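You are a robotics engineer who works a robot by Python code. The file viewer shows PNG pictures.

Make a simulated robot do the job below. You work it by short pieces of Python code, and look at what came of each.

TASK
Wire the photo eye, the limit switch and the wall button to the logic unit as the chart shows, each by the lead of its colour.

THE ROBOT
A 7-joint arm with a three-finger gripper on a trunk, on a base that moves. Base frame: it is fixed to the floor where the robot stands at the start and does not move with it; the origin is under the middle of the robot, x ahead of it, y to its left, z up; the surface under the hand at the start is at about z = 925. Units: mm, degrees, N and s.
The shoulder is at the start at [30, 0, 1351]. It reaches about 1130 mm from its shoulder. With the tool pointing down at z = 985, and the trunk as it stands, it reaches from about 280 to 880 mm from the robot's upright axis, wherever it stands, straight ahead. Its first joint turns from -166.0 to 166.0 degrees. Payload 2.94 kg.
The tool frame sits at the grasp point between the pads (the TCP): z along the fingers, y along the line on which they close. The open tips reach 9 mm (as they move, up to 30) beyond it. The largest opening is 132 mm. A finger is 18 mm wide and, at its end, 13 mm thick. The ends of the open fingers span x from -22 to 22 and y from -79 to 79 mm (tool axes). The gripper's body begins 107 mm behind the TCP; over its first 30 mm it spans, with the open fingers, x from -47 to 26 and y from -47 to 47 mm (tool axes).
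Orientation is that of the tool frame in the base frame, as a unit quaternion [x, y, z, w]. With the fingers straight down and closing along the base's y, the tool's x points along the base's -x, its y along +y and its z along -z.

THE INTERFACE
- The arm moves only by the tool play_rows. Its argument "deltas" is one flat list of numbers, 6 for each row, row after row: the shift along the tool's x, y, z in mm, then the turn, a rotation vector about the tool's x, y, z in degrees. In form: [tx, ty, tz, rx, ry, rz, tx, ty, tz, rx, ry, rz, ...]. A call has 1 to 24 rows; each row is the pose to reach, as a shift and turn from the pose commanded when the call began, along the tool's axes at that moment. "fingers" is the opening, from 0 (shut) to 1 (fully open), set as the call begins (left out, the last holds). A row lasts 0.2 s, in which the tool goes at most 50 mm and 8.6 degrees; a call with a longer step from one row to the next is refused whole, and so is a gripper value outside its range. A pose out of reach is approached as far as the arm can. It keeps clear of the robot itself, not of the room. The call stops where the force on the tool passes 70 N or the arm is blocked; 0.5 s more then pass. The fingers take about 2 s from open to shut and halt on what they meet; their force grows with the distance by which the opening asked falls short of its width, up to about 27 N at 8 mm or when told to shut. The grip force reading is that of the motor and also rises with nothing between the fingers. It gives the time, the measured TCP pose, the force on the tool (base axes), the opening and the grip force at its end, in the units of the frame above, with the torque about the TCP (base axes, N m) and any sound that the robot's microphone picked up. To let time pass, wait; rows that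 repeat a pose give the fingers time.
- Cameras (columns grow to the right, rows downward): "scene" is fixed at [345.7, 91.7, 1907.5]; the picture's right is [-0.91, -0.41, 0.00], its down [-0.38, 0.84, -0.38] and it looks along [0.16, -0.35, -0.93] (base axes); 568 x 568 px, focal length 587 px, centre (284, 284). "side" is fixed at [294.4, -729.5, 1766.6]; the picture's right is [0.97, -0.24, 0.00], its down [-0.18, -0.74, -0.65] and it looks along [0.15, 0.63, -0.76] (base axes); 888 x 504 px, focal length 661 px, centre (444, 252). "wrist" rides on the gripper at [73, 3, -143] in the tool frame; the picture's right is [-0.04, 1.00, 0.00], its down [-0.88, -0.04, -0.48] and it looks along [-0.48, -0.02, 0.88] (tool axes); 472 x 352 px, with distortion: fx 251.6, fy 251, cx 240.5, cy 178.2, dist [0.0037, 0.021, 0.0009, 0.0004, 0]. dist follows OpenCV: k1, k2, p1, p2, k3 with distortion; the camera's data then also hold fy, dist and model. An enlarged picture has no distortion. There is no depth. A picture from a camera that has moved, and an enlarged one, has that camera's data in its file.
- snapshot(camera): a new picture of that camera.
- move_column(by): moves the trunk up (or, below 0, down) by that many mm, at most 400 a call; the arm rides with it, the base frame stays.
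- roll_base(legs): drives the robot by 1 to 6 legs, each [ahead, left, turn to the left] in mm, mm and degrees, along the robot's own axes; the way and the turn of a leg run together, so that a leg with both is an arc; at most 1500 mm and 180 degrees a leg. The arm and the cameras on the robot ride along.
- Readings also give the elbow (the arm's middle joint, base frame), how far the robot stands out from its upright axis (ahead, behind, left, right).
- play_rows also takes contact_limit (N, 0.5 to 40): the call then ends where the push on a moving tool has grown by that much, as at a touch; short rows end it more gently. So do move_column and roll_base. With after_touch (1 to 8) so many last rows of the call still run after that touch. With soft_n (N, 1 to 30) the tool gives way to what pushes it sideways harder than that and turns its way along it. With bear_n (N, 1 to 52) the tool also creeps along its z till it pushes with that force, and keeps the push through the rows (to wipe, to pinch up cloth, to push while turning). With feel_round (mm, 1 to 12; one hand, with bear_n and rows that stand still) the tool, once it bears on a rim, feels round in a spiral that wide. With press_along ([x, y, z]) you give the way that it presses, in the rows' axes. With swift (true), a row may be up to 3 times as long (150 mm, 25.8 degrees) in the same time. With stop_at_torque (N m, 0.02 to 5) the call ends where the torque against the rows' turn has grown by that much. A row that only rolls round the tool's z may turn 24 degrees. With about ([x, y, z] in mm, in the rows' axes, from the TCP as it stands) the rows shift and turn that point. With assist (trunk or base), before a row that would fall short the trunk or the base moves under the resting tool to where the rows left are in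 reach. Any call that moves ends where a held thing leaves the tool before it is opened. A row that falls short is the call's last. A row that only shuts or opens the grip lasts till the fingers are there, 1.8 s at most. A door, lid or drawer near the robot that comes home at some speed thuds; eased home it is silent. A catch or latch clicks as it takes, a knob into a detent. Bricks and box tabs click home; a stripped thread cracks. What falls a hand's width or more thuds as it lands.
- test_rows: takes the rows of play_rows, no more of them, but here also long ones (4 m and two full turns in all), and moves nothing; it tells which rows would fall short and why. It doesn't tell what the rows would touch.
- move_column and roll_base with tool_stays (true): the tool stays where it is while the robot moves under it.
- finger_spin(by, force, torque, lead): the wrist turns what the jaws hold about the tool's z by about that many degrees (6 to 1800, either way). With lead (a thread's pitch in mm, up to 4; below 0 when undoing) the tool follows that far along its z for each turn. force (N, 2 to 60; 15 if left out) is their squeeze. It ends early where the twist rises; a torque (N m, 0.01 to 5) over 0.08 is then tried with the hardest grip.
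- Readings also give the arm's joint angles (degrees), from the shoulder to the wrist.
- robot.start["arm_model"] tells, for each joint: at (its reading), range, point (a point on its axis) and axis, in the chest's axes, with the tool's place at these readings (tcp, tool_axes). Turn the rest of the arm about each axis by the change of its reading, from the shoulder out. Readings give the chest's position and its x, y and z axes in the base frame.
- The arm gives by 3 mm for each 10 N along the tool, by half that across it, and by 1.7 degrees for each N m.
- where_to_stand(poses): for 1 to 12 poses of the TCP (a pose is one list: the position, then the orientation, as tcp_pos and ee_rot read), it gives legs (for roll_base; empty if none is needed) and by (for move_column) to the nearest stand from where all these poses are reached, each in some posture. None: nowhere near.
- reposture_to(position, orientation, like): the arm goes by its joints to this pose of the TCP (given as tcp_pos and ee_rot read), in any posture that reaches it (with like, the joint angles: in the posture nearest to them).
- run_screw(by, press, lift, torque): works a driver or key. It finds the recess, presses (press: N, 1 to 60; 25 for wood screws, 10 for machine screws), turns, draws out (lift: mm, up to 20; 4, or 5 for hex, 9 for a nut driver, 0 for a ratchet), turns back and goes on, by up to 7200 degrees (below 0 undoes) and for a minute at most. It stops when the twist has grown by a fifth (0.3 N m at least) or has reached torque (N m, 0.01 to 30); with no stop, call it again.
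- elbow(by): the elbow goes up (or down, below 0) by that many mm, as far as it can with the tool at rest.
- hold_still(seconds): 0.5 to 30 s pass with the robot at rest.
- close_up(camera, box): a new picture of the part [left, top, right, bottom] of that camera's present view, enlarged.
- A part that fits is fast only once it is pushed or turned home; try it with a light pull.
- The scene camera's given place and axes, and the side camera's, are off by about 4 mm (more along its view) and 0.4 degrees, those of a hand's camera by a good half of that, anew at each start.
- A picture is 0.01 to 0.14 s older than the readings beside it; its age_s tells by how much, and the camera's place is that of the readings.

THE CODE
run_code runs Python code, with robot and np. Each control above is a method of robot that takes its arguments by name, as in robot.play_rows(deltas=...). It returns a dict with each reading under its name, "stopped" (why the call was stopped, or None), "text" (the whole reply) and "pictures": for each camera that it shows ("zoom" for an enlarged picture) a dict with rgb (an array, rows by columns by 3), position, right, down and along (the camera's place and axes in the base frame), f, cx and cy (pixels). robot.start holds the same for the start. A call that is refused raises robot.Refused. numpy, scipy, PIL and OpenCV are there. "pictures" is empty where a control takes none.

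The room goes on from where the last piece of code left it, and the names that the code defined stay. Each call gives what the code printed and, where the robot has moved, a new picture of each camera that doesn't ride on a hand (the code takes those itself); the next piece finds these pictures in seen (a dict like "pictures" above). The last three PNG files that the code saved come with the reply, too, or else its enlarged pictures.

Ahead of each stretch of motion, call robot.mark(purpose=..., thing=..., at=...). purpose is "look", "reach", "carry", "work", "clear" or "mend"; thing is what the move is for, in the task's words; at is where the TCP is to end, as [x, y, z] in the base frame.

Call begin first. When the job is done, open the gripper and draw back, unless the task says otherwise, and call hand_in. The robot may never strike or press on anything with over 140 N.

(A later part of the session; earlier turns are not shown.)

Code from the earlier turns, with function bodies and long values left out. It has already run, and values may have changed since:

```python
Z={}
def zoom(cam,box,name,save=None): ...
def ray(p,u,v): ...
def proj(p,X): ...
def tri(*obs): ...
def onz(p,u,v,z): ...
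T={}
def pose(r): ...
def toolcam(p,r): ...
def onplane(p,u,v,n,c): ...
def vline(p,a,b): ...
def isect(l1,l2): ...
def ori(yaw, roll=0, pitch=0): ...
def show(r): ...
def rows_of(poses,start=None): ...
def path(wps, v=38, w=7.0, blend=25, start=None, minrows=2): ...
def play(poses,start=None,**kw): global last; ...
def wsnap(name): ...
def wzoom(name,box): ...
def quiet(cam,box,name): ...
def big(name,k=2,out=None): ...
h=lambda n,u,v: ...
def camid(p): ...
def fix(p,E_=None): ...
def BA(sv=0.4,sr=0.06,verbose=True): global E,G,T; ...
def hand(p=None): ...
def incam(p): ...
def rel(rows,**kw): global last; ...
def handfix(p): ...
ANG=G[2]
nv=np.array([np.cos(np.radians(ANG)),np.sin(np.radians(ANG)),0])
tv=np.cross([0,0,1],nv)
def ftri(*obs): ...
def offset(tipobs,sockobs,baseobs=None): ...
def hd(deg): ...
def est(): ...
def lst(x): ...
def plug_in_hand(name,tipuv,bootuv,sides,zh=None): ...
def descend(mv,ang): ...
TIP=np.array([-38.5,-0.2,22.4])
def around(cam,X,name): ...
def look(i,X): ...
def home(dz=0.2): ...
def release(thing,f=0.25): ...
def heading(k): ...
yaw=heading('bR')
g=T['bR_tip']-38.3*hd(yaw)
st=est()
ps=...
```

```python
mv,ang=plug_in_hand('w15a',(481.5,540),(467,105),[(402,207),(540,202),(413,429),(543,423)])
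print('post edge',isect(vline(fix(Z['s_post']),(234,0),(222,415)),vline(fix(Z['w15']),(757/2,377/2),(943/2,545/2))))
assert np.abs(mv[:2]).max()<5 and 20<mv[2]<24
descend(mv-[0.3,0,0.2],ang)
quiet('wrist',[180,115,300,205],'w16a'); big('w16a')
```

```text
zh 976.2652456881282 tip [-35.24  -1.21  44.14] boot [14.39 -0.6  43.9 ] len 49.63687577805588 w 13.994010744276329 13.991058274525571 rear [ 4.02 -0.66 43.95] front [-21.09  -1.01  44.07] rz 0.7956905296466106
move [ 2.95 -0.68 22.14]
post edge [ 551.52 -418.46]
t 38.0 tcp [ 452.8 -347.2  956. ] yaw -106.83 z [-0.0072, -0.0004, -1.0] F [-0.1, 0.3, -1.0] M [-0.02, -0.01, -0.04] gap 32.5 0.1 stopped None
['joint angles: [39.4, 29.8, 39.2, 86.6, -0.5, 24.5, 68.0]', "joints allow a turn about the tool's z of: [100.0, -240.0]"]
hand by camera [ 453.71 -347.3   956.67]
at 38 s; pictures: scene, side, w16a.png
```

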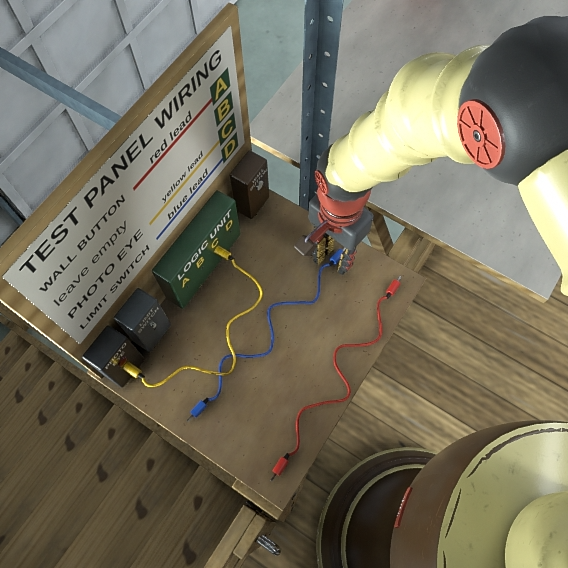

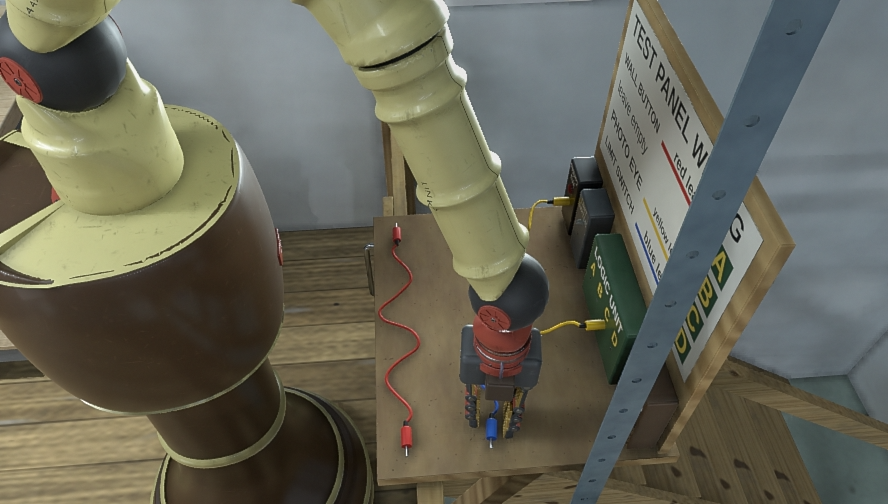

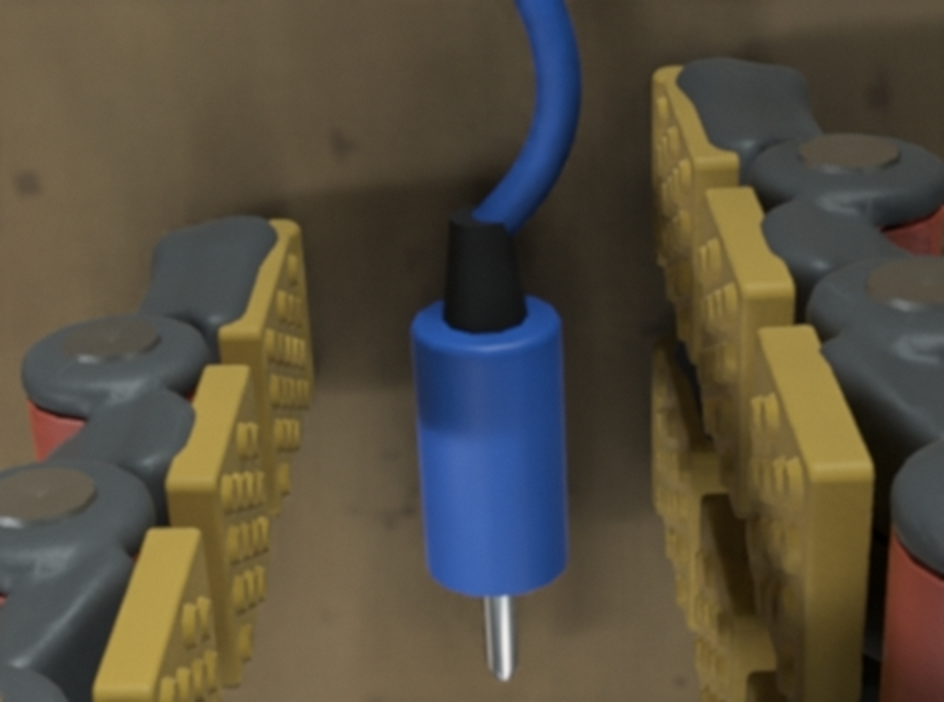

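```python
r=rel([[0,0.4,0]]*5,fingers=0)
assert 12<r['finger_gap']<15.5
st=est(); Rg=ori(ANG,0); goal=T['D']-6*nv-Rg.apply(TIP)+[0,0,.3]; print(goal)
robot.mark(purpose='carry',thing='blue lead to logic unit D',at=lst(goal))
ps=path([(st[0]+[3,2,28],ori(-100)),(goal-25*nv-4*tv,ori(ANG-8)),(goal,Rg)],v=24,w=7.5,blend=15,start=st)
print(len(ps)); r=play(ps,start=st); print(hand()[0])
look(17,T['D']-15*nv)
```

```text
t 40.0 tcp [ 453.1 -347.8  955.7] yaw -106.92 z [-0.004, -0.008, -1.0] F [0.1, -0.2, -0.2] M [-0.02, -0.05, -0.02] gap 13.8 27.1 stopped None
['mean force: [-0.12, -0.02, 0.29]', 'joint angles: [39.3, 30.5, 37.8, 87.8, -1.0, 23.6, 68.5]', "joints allow a turn about the tool's z of: [100.0, -240.0]"]
hand by camera [ 453.02 -346.92  954.22]
[ 590.49 -299.3  1002.44]
16
t 43.7 tcp [ 591.2 -300.3 1004.4] yaw -9.18 z [0.0061, 0.0015, -1.0] F [0.1, -0.8, -0.2] M [0.02, -0.02, 0.0] gap 13.7 27.0 stopped None
['joint angles: [28.4, 35.2, 31.0, 77.4, 0.6, 35.8, -19.7]', "joints allow a turn about the tool's z of: [190.0, -150.0]"]
[ 589.95 -298.69 1005.47]
at 44 s; pictures: scene, side, w17a.png, d17.png, s17.png
```

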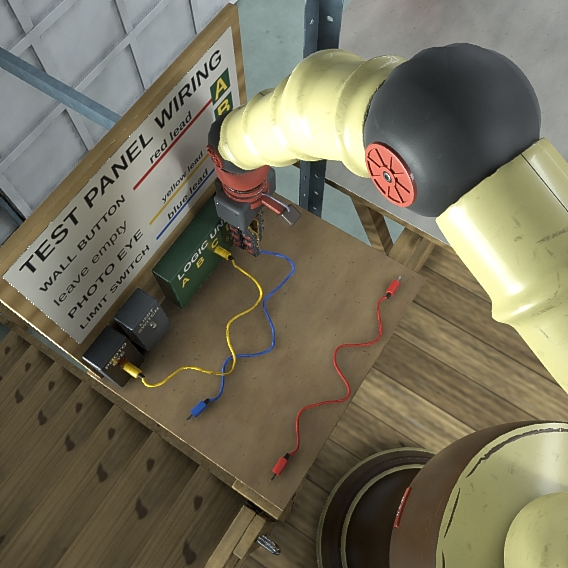

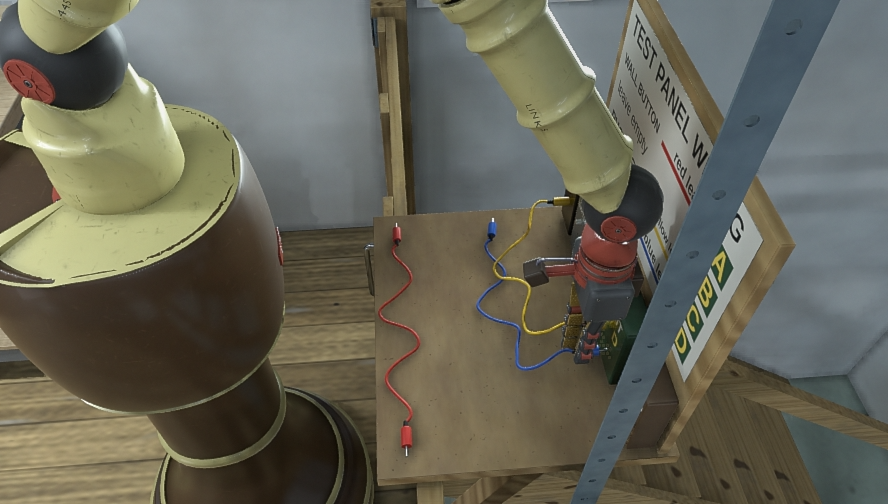

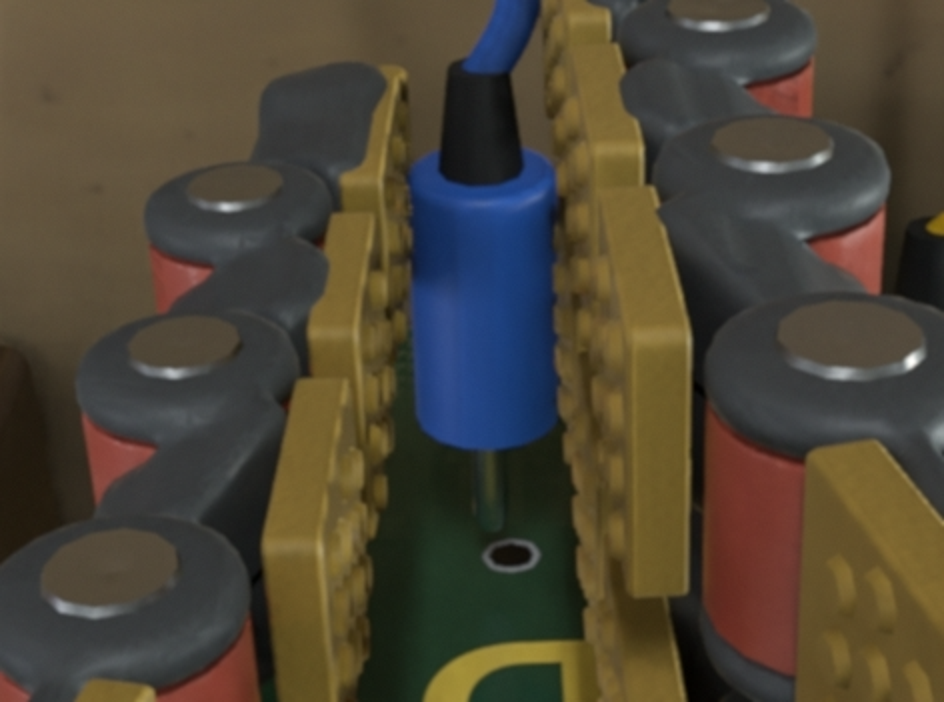

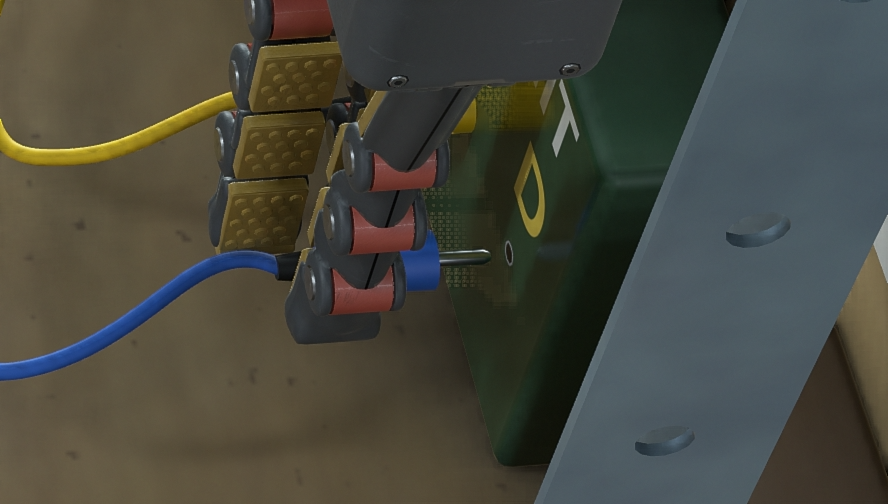

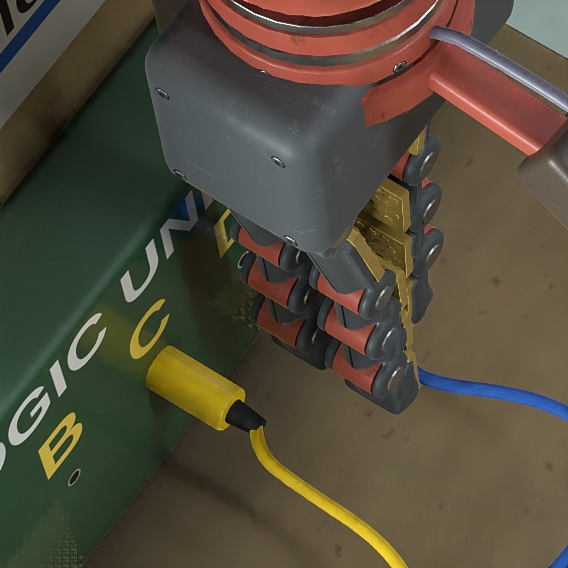

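```python
def enter(d,thing):
    assert abs(d[1])<4 and abs(d[2])<3.5
    t,Rr=est()
    robot.mark(purpose='work',thing=thing,at=lst(t+Rr.apply(d+[-14,0,0])))
    return rel([[-.6,d[1]*.7,d[2]*.7]]+[[d[0]+x,d[1],d[2]] for x in (3,1.5,0,-2,-4,-6.5)],contact_limit=7)
d=offset([('d17',490.5,256.5),h('w17a',490.5,532)],[('d17',509,253),h('w17a',511,555)])
enter(d,'blue lead into logic unit D')
look(18,T['D']-15*nv)
```

```text
res [0.9, 0.9] [0.66, 0.66] sock [ 636.13 -304.82  977.39] offset n,t,z [ 5.23  2.11 -2.82] tool [-5.21  2.12  2.86] tip in tool [-41.19  -0.87  25.49]
t 45.8 tcp [ 599.4 -299.4 1002.7] yaw -9.18 z [0.0003, 0.004, -1.0] F [0.2, 0.0, 1.8] M [-0.01, -0.06, 0.02] gap 13.7 26.6 stopped stopped in row 7: the force on the tool changed by as much as was asked; the commanded pose now lies on the row's line, as far along as the tool got
['joint angles: [27.9, 36.6, 30.4, 75.9, 0.4, 37.0, -19.1]', "joints allow a turn about the tool's z of: [190.0, -150.0]", "stopped in row 7: the force on the tool changed by as much as was asked; the commanded pose now lies on the row's line, as far along as the tool got"]
hand by camera [ 597.79 -299.08 1001.9 ]
at 46 s; pictures: scene, side, w18a.png, d18.png, s18.png
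```

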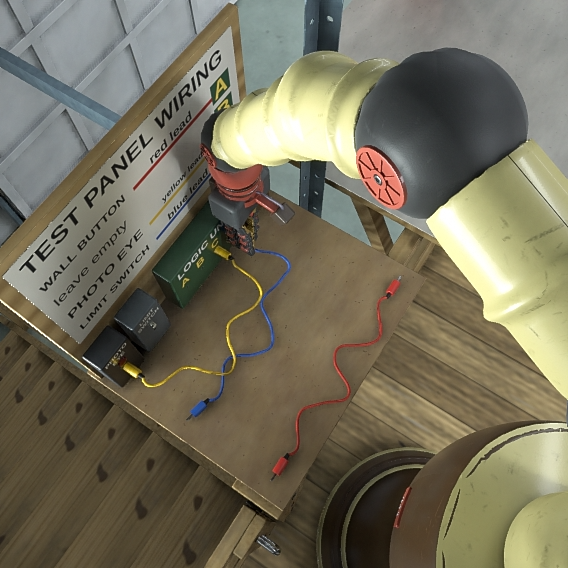

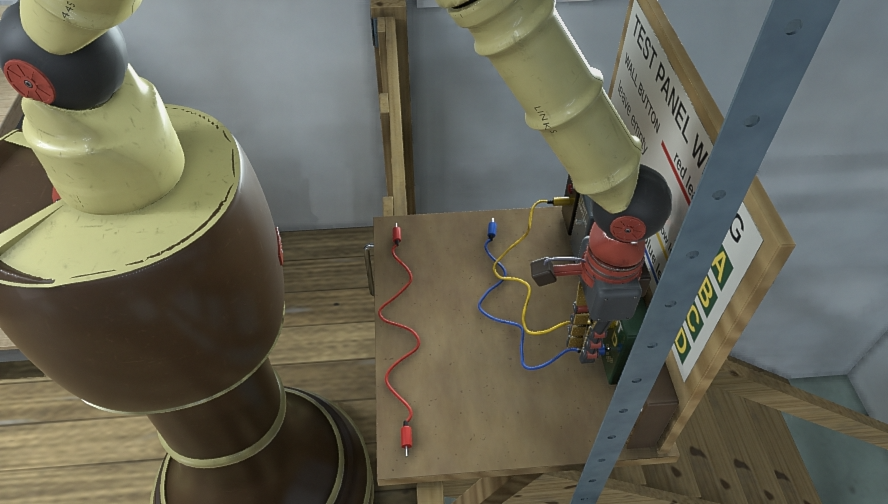

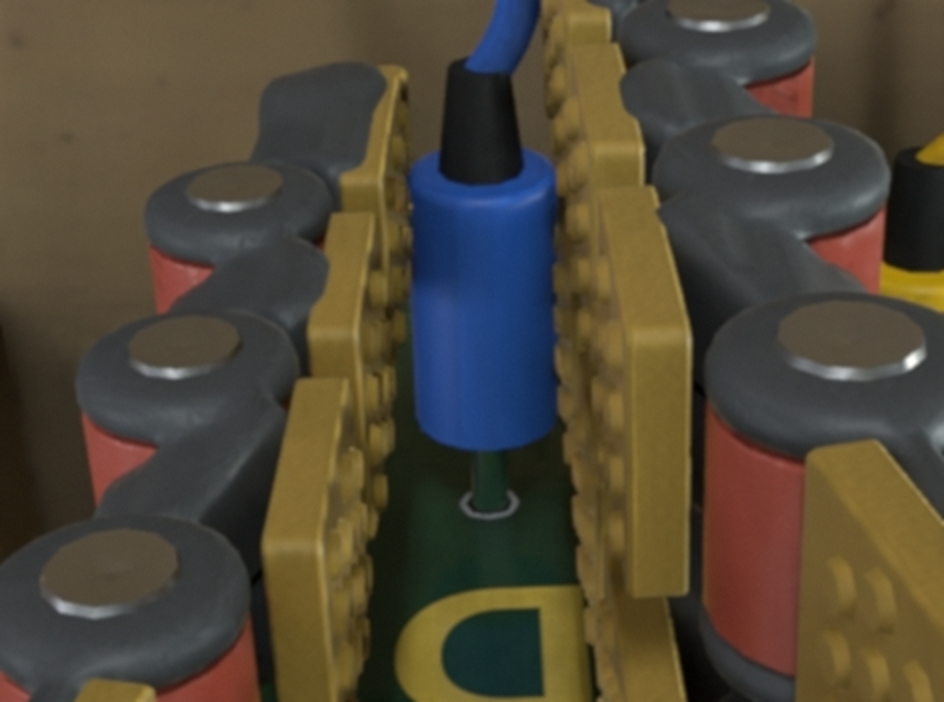

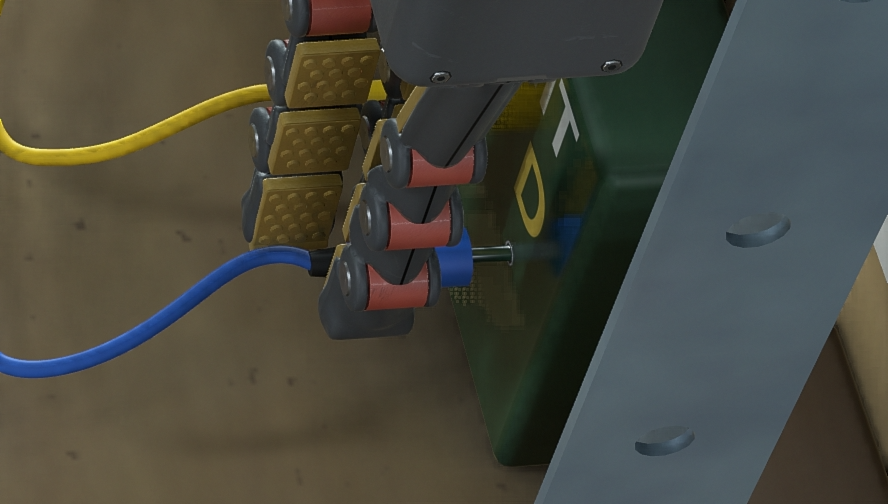

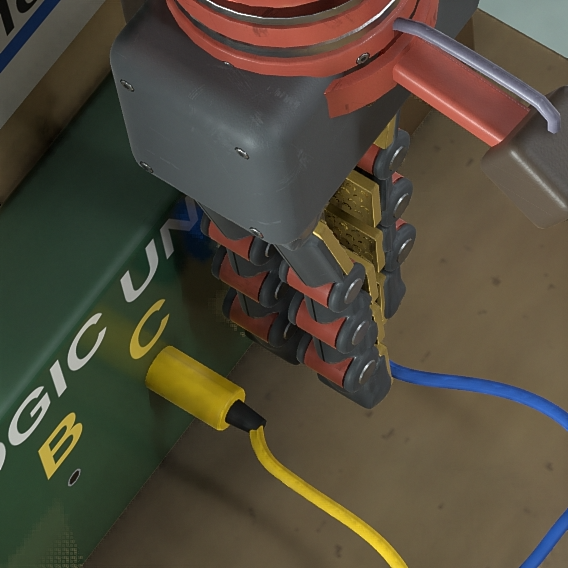

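```python
def home(dist=13,dy=0,dz=0.2):
    xs=list(np.arange(2.5,dist-1.5,2.5))+[dist-1,dist]
    r=rel([[-x,dy,dz] for x in xs],contact_limit=22)
    if 'snap' in r['text'] and not r['stopped']:
        f=-np.array(r['ft_force'])@nv; b=float(np.clip(8.0+(f-12.7)*0.45,3,10))
        rel([[x*b,0,0] for x in (.37,.73,.92,1)],contact_limit=min(40,f+6))
home(16.5,0,-0.3)
look(19,T['D']-15*nv)
```

```text
t 47.5 tcp [ 607.8 -300.9 1001.7] yaw -9.29 z [-0.0174, 0.0074, -0.9998] F [-14.2, 0.4, 3.6] M [-0.01, 0.23, -0.12] gap 13.7 27.1 stopped None
['joint angles: [27.4, 38.8, 29.3, 73.5, -0.1, 39.4, -18.1]', "joints allow a turn about the tool's z of: [190.0, -150.0]"]
hand by camera [ 605.74 -299.61 1000.99]
at 47 s; pictures: scene, side, w19a.png, d19.png, s19.png
```

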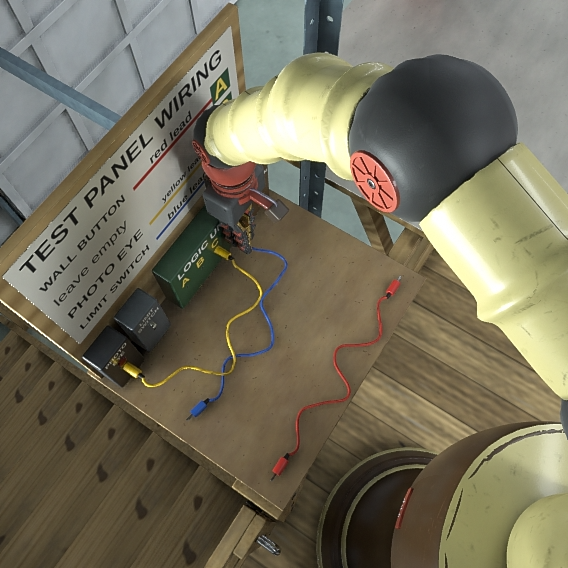

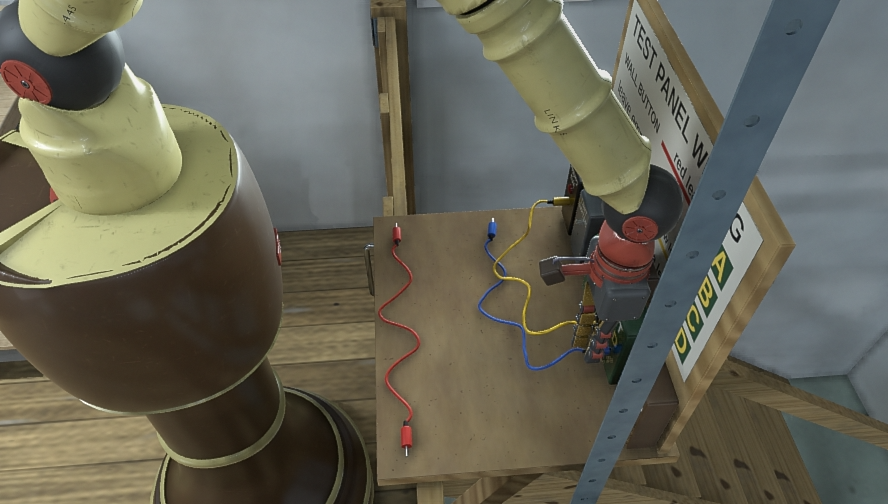

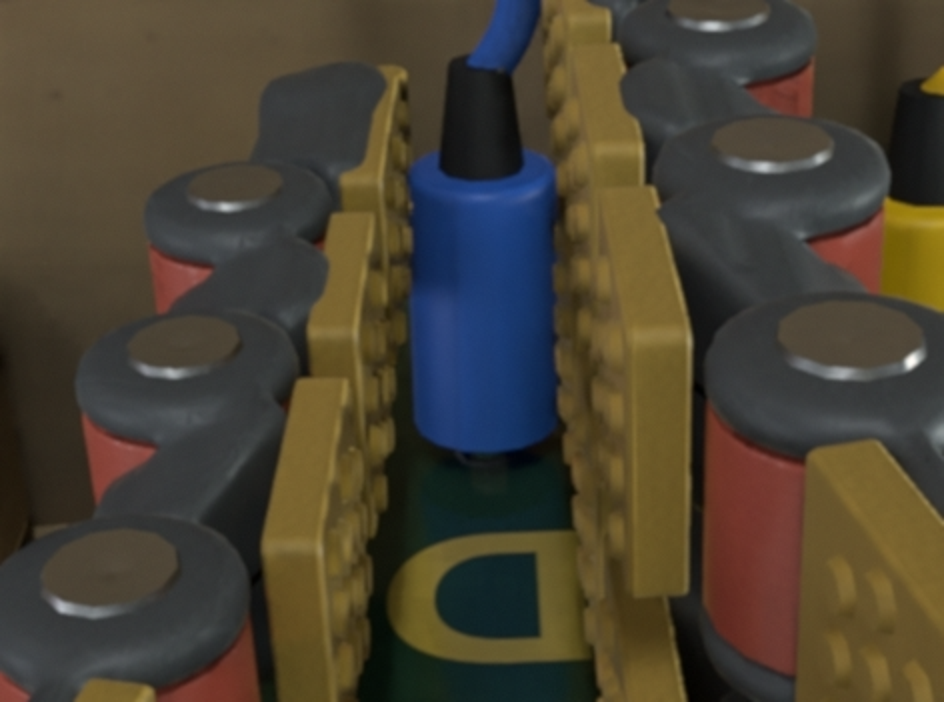

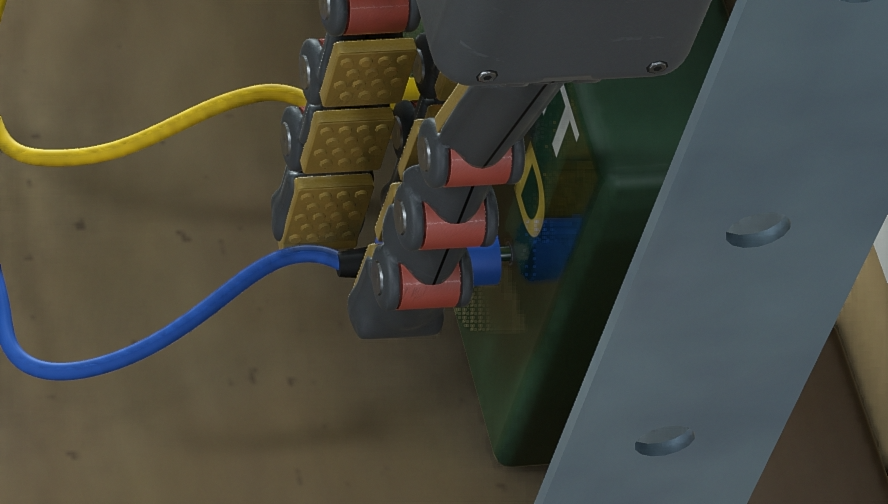

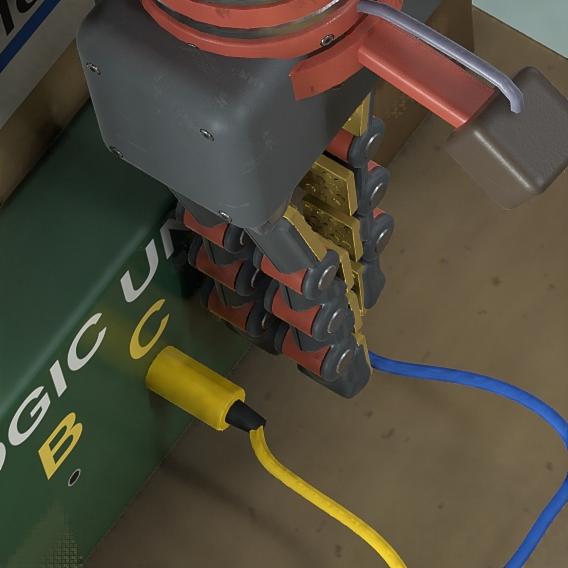

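```python
r=rel([[0,-0.4,-0.9],[-0.5,-0.6,-1.4],[-1.2,-0.6,-1.4],[-2,-0.6,-1.4]],contact_limit=10)
look(20,T['D']-15*nv)
```

```text
t 48.6 tcp [ 610.4 -301.3 1001.8] yaw -9.17 z [-0.0193, 0.0096, -0.9998] F [-12.6, 0.7, 2.3] M [0.05, 0.28, -0.03] gap 13.6 27.1 stopped None
['joint angles: [27.4, 39.3, 28.9, 72.9, 0.0, 40.0, -18.3]', "joints allow a turn about the tool's z of: [190.0, -150.0]", 'heard: snap']
hand by camera [ 609.44 -299.41 1000.71]
at 49 s; pictures: scene, side, w20a.png, d20.png, s20.png
```

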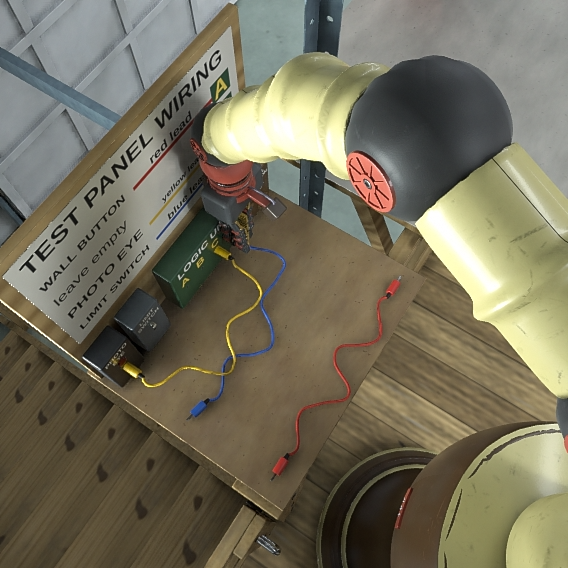

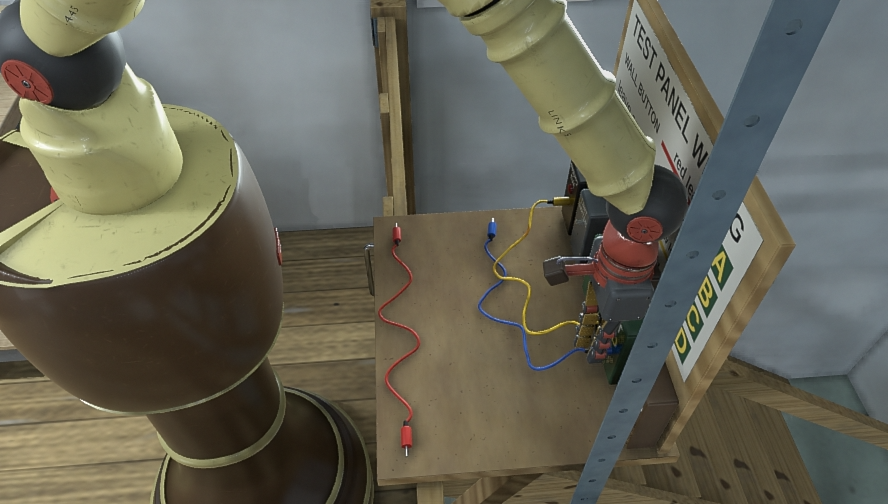

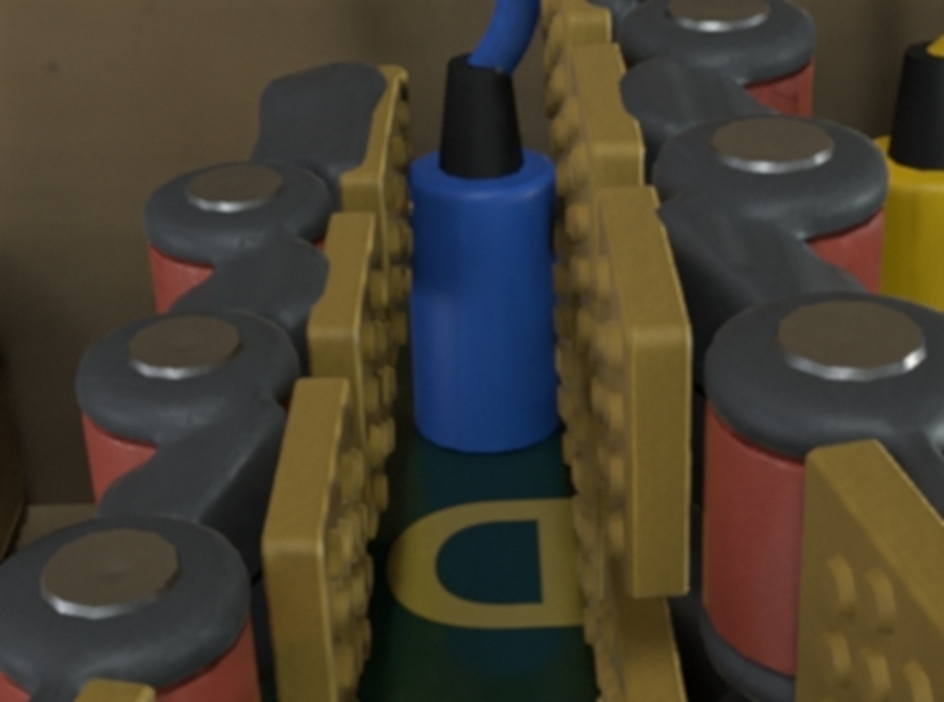

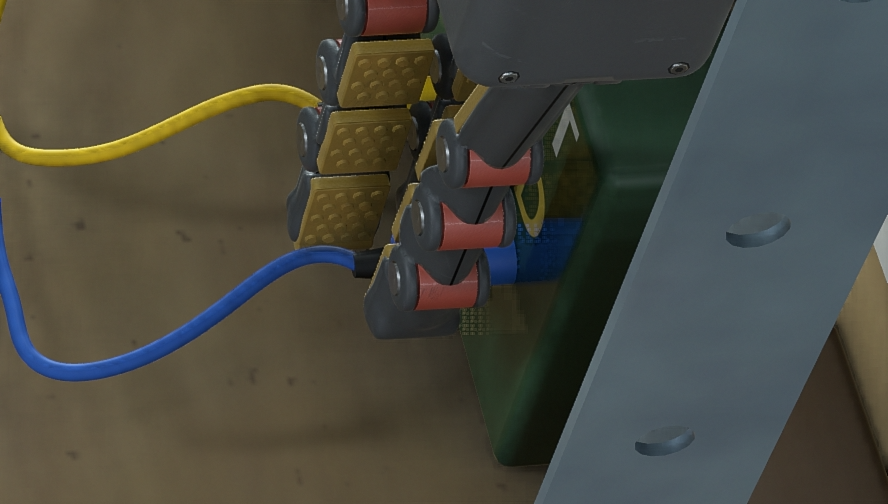

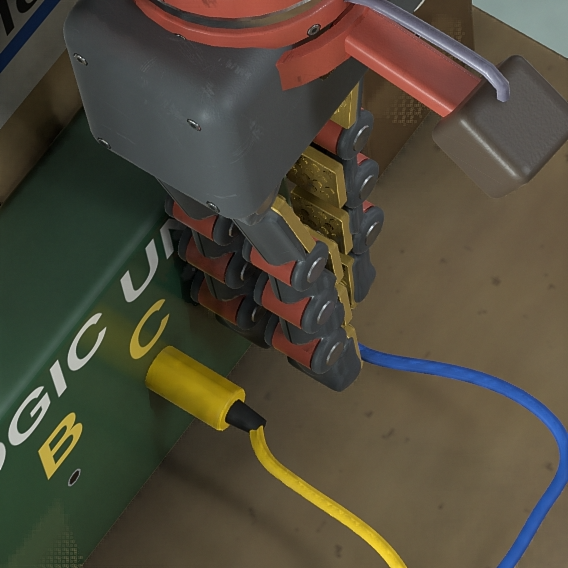

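```python
rel([[x,0,0] for x in (3,6,7.5,8.2)],contact_limit=18)
around('side',T['D']-15*nv,'d21')
zoom('scene',[145,355,240,450],'s21l')
zoom('side',[435,195,583,279],'d21l')
```

```text
t 49.9 tcp [ 609.9 -301.3 1002.3] yaw -9.06 z [0.0006, 0.008, -1.0] F [3.8, -1.1, -4.1] M [-0.01, 0.01, 0.0] gap 13.6 27.0 stopped None
['joint angles: [27.8, 37.6, 29.8, 74.6, 0.9, 37.7, -19.4]', "joints allow a turn about the tool's z of: [190.0, -150.0]"]
hand by camera [ 609.55 -301.02 1000.99]
at 50 s; pictures: scene, side, d21.png, s21l.png, d21l.png
```

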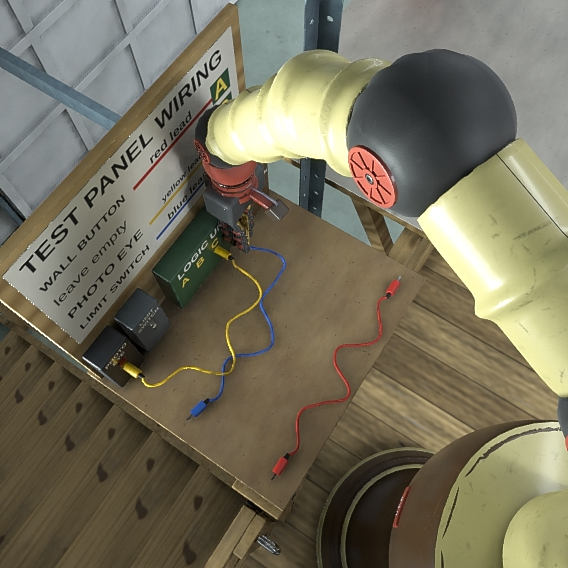

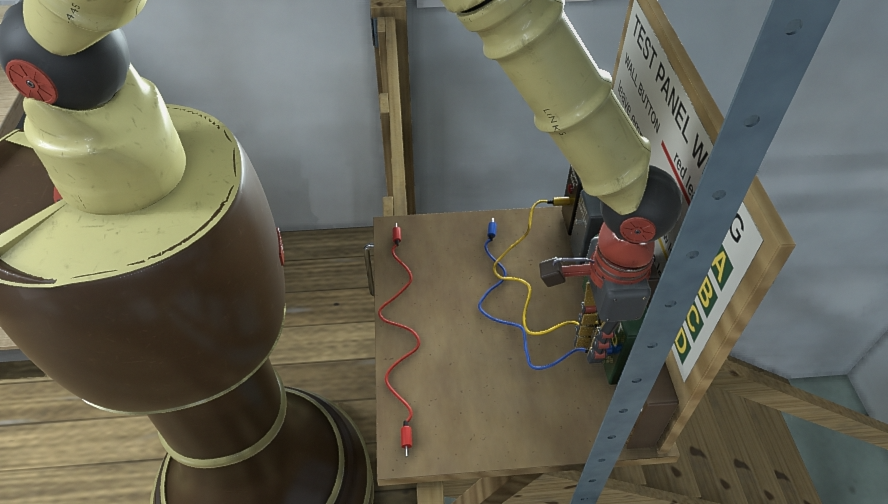

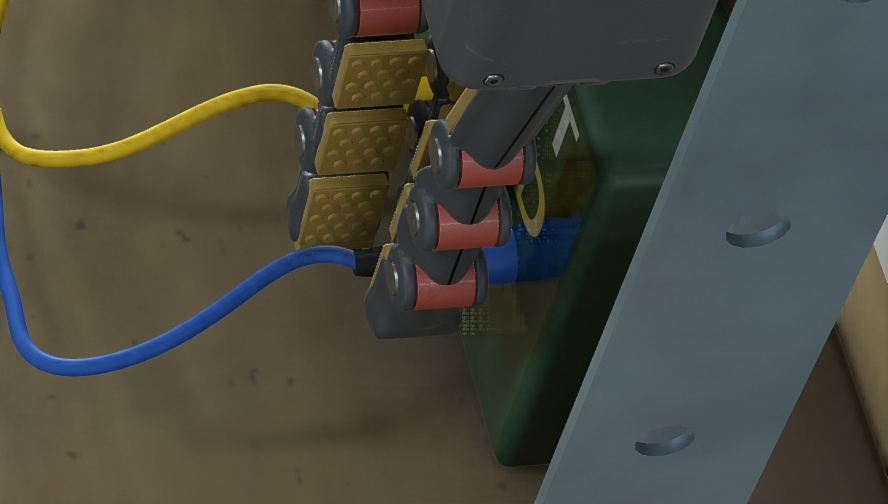

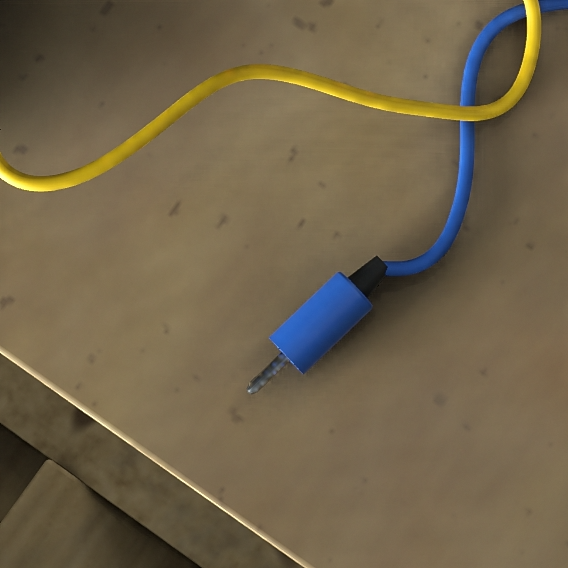

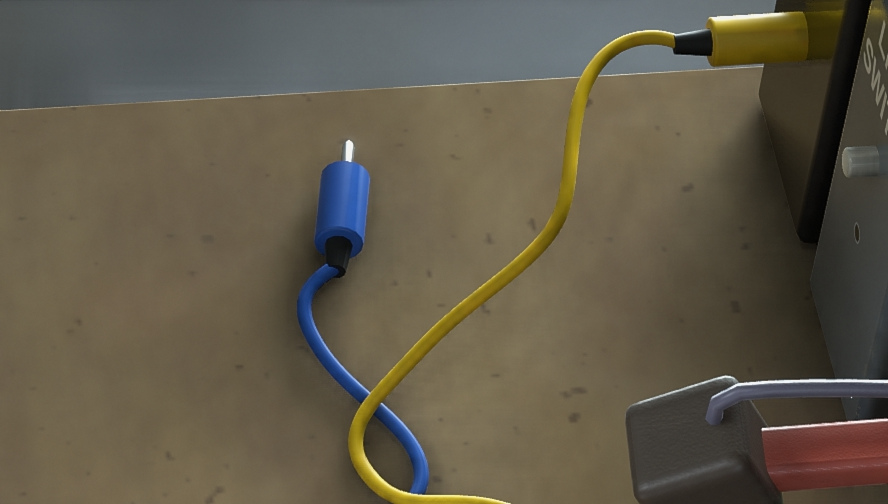

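```python
T['bL_tip'],e=ftri(('s21l',249,392.5),('d21l',349,141)); T['bL_boot'],e2=ftri(('s21l',382,261),('d21l',336,270)); print(T['bL_tip'],e,T['bL_boot'],e2)
yaw=heading('bL'); g=T['bL_tip']-38.3*hd(yaw); g[2]=954.6; print(yaw,g)
def dens(pts,n=20): pts=np.array(pts,float); return np.concatenate([np.linspace(a,b,n) for a,b in zip(pts[:-1],pts[1:])])
sd=dens([(670,41),(630,40),(595,65),(578,110),(572,170),(560,220),(520,265),(450,318),(400,370),(368,405)])
mind=99
for uv in [(40,184),(100,168),(160,125),(210,88),(255,73),(310,82),(380,103),(465,114)]:
    X,e=min((ftri(('s21l',*uv),('d21l',*q)) for q in sd),key=lambda a:a[1][0]); q=ori(yaw).inv().apply(X-g); print(X,'nt',round(X@nv),round(X@tv),'tool',q)
    if abs(q[0])<14: mind=min(mind,abs(q[1]))
assert mind>35
release('blue lead in logic unit D',0.22)
robot.mark(purpose='reach',thing='blue lead, left plug',at=lst(g))
st=est()
ps=path([(st[0]-30*nv+20*tv+[0,0,14],ori(0)),(g+[-2,-12,72],ori(yaw-2)),(g+[0,0,22],ori(yaw))],v=36,w=7.5,blend=24,start=st)
print(len(ps)); r=play(ps,start=st); print(hand()[0],g)
quiet('wrist',[180,115,300,205],'w22a'); big('w22a')
around('side',g-[0,0,10],'d22'); around('side',T['D']-15*nv,'d22b')
```

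```text
[561.3   14.55 932.37] [0.08, 0.08] [544.05 -32.43 932.47] [0.34, 0.34]
69.84012672745298 [548.1 -21.4 954.6]
[628.93  -7.95 974.28] nt 622 91 tool [-40.49 -71.24 -19.68]
[617.34 -18.76 970.86] nt 613 79 tool [-26.34 -64.09 -16.26]
[609.08 -36.23 967.32] nt 607 60 tool [ -7.1  -62.36 -12.72]
[601.75 -50.98 966.57] nt 602 44 tool [  9.27 -60.56 -11.97]
[593.32 -60.23 963.39] nt 595 34 tool [ 20.87 -55.84  -8.79]
[580.52 -65.43 956.13] nt 584 27 tool [ 30.16 -45.61  -1.53]
[562.29 -69.86 945.38] nt 566 20 tool [ 40.6  -30.02   9.22]
[541.95 -79.   932.86] nt 548 7 tool [ 56.19 -14.08  21.74]
t 51.3 tcp [ 599.  -300.5 1025.5] yaw -9.06 z [0.0026, 0.0078, -1.0] F [0.7, 0.6, 0.2] M [0.02, -0.02, 0.0] gap 29.8 0.1 stopped None
['joint angles: [28.1, 34.6, 29.9, 76.8, 0.9, 38.6, -19.7]', "joints allow a turn about the tool's z of: [190.0, -150.0]"]
hand by camera [ 597.34 -299.6  1024.79]
14
t 55.2 tcp [551.4 -21.4 976.4] yaw 69.80 z [-0.0033, -0.0023, -1.0] F [0.0, -0.5, -0.5] M [-0.01, 0.0, 0.01] gap 29.2 0.0 stopped None
['joint angles: [2.4, 25.0, 39.6, 92.1, 0.0, 23.0, -72.3]', "joints allow a turn about the tool's z of: [240.0, -100.0]"]
[549.07 -21.3  976.41] [548.1 -21.4 954.6]
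at 55 s; pictures: scene, side, w22a.png, d22.png, d22b.png
```

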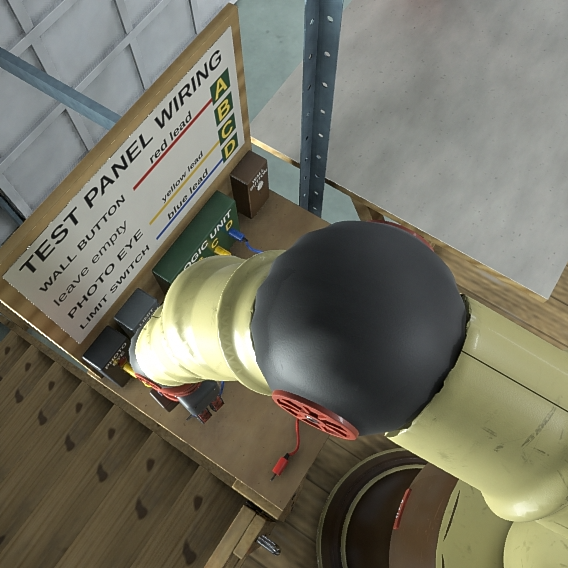

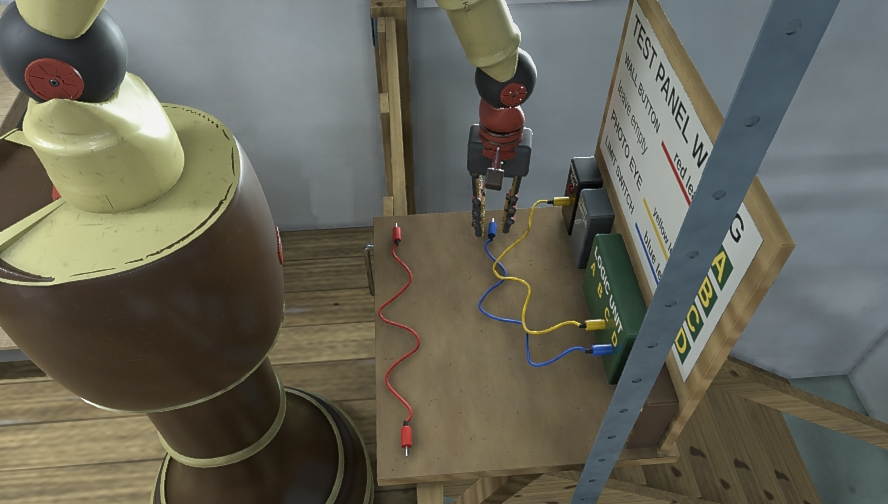

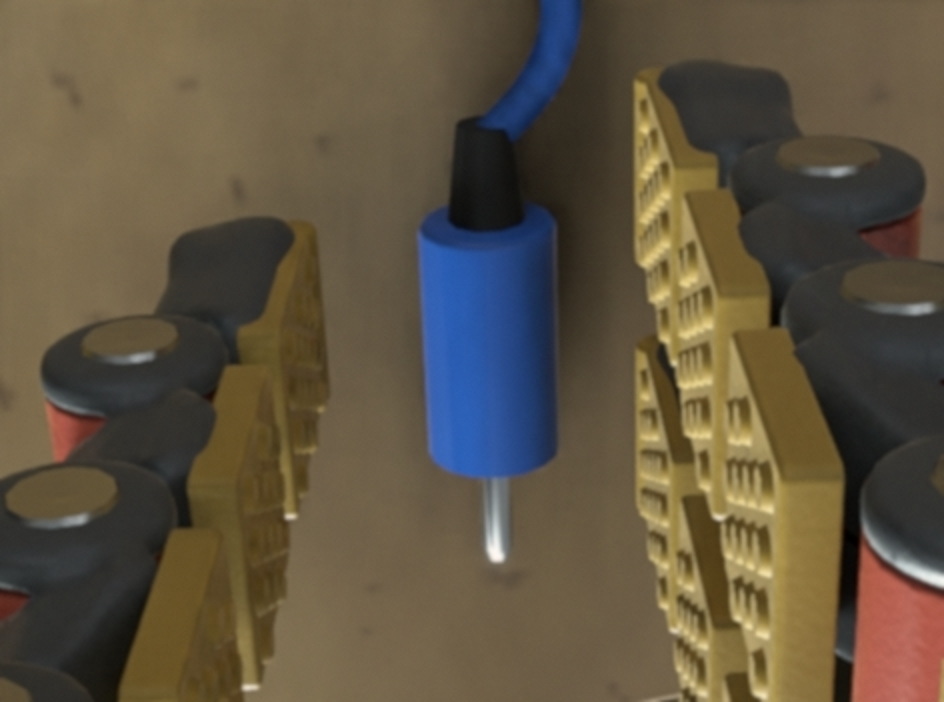

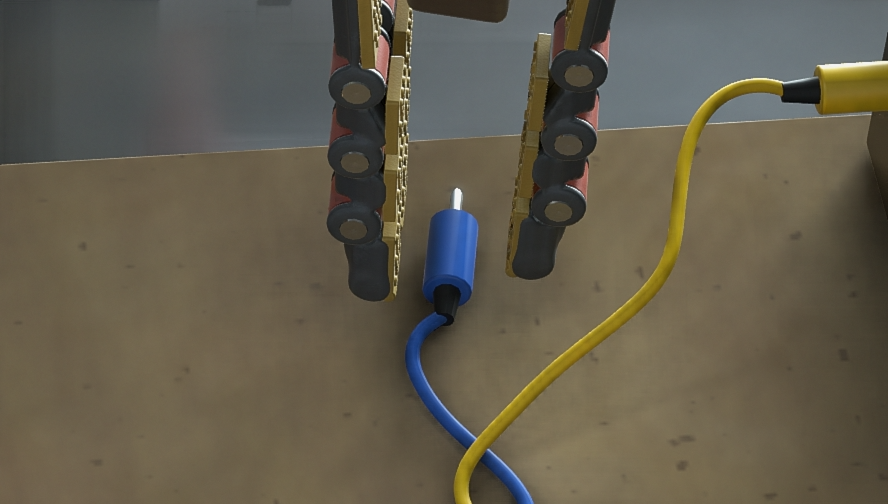

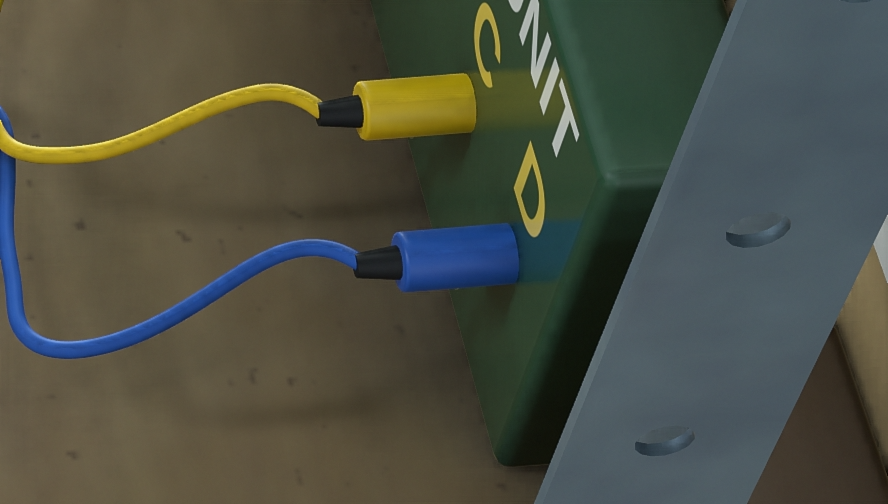

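```python
mv,ang=plug_in_hand('w22a',(497.5,560),(483,129),[(419,232),(557,226),(429,452),(557,446)])
assert np.abs(mv[:2]).max()<5 and 20<mv[2]<24
descend(mv-[0.6,0,0.0],ang)
quiet('wrist',[180,115,300,205],'w23a'); big('w23a')
```

```text
zh 975.9063218764952 tip [-37.51   0.48  43.48] boot [11.95  0.89 43.65] len 49.462701357351605 w 14.05848960348243 13.819165908487358 rear [ 1.43  0.96 43.61] front [-23.67   0.51  43.53] rz 0.7100666279942192
move [ 0.68  0.95 21.48]
t 56.6 tcp [548.1 -22.8 955. ] yaw 69.32 z [-0.0033, -0.0023, -1.0] F [-0.4, 0.7, 0.0] M [-0.01, 0.02, -0.01] gap 29.3 0.5 stopped None
['joint angles: [2.5, 27.3, 40.5, 91.0, -0.2, 21.2, -71.6]', "joints allow a turn about the tool's z of: [240.0, -100.0]"]
hand by camera [547.98 -21.5  954.15]
at 57 s; pictures: scene, side, w23a.png
```

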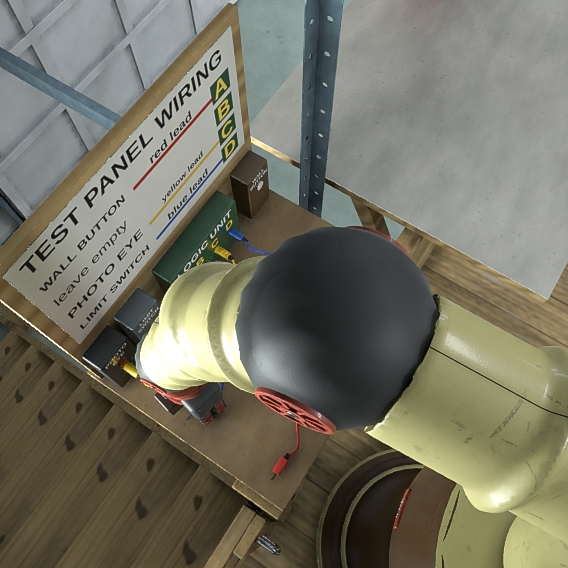

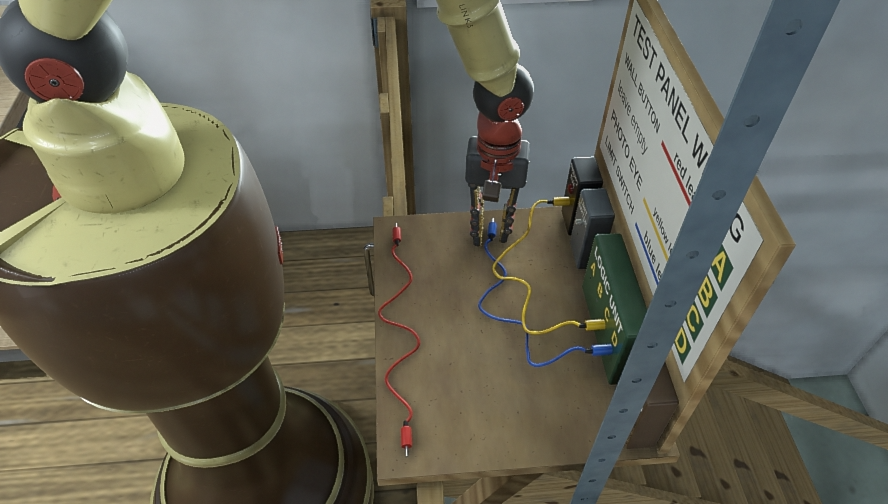

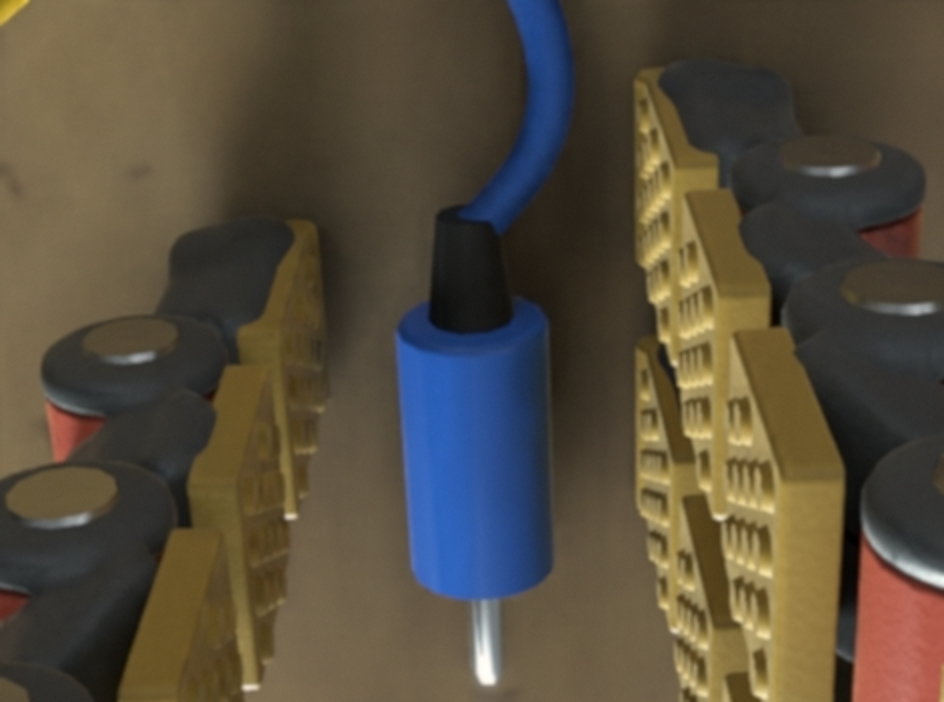

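```python
r=rel([[-0.3,-0.8,0]]*5,fingers=0)
assert 12<r['finger_gap']<15.5
st=est(); Rg=ori(ANG,6); goal=T['LS']-6*nv-Rg.apply(TIP); print(goal)
robot.mark(purpose='carry',thing='blue lead to the limit switch',at=lst(goal))
ps=path([(st[0]+[4,-10,54],ori(55)),(goal-14*nv+[0,0,6],ori(ANG+7,6)),(goal,Rg)],v=24,w=7.5,blend=15,start=st)
print(len(ps)); r=play(ps,start=st); print(hand()[0])
look(24,T['LS']-15*nv)
```

```text
t 58.5 tcp [549.4 -21.7 954.9] yaw 69.32 z [-0.0061, -0.0018, -1.0] F [-0.5, 0.3, -0.4] M [0.01, 0.0, 0.01] gap 13.7 26.3 stopped None
['mean force: [-0.48, -0.05, -0.08]', 'joint angles: [2.4, 27.4, 40.4, 90.8, -0.3, 21.4, -71.5]', "joints allow a turn about the tool's z of: [240.0, -100.0]"]
hand by camera [547.98 -22.19 954.61]
[ 625.    -82.84 1001.98]
13
t 61.6 tcp [ 624.6  -83.2 1003.9] yaw -9.16 z [-0.0063, -0.1037, -0.9946] F [0.1, 0.3, -0.2] M [0.0, -0.02, 0.03] gap 13.7 26.9 stopped None
['joint angles: [5.4, 29.7, 36.2, 81.0, -10.9, 32.9, 12.9]', "joints allow a turn about the tool's z of: [160.0, -180.0]"]
[ 622.85  -81.4  1003.19]
at 62 s; pictures: scene, side, w24a.png, d24.png, s24.png
```

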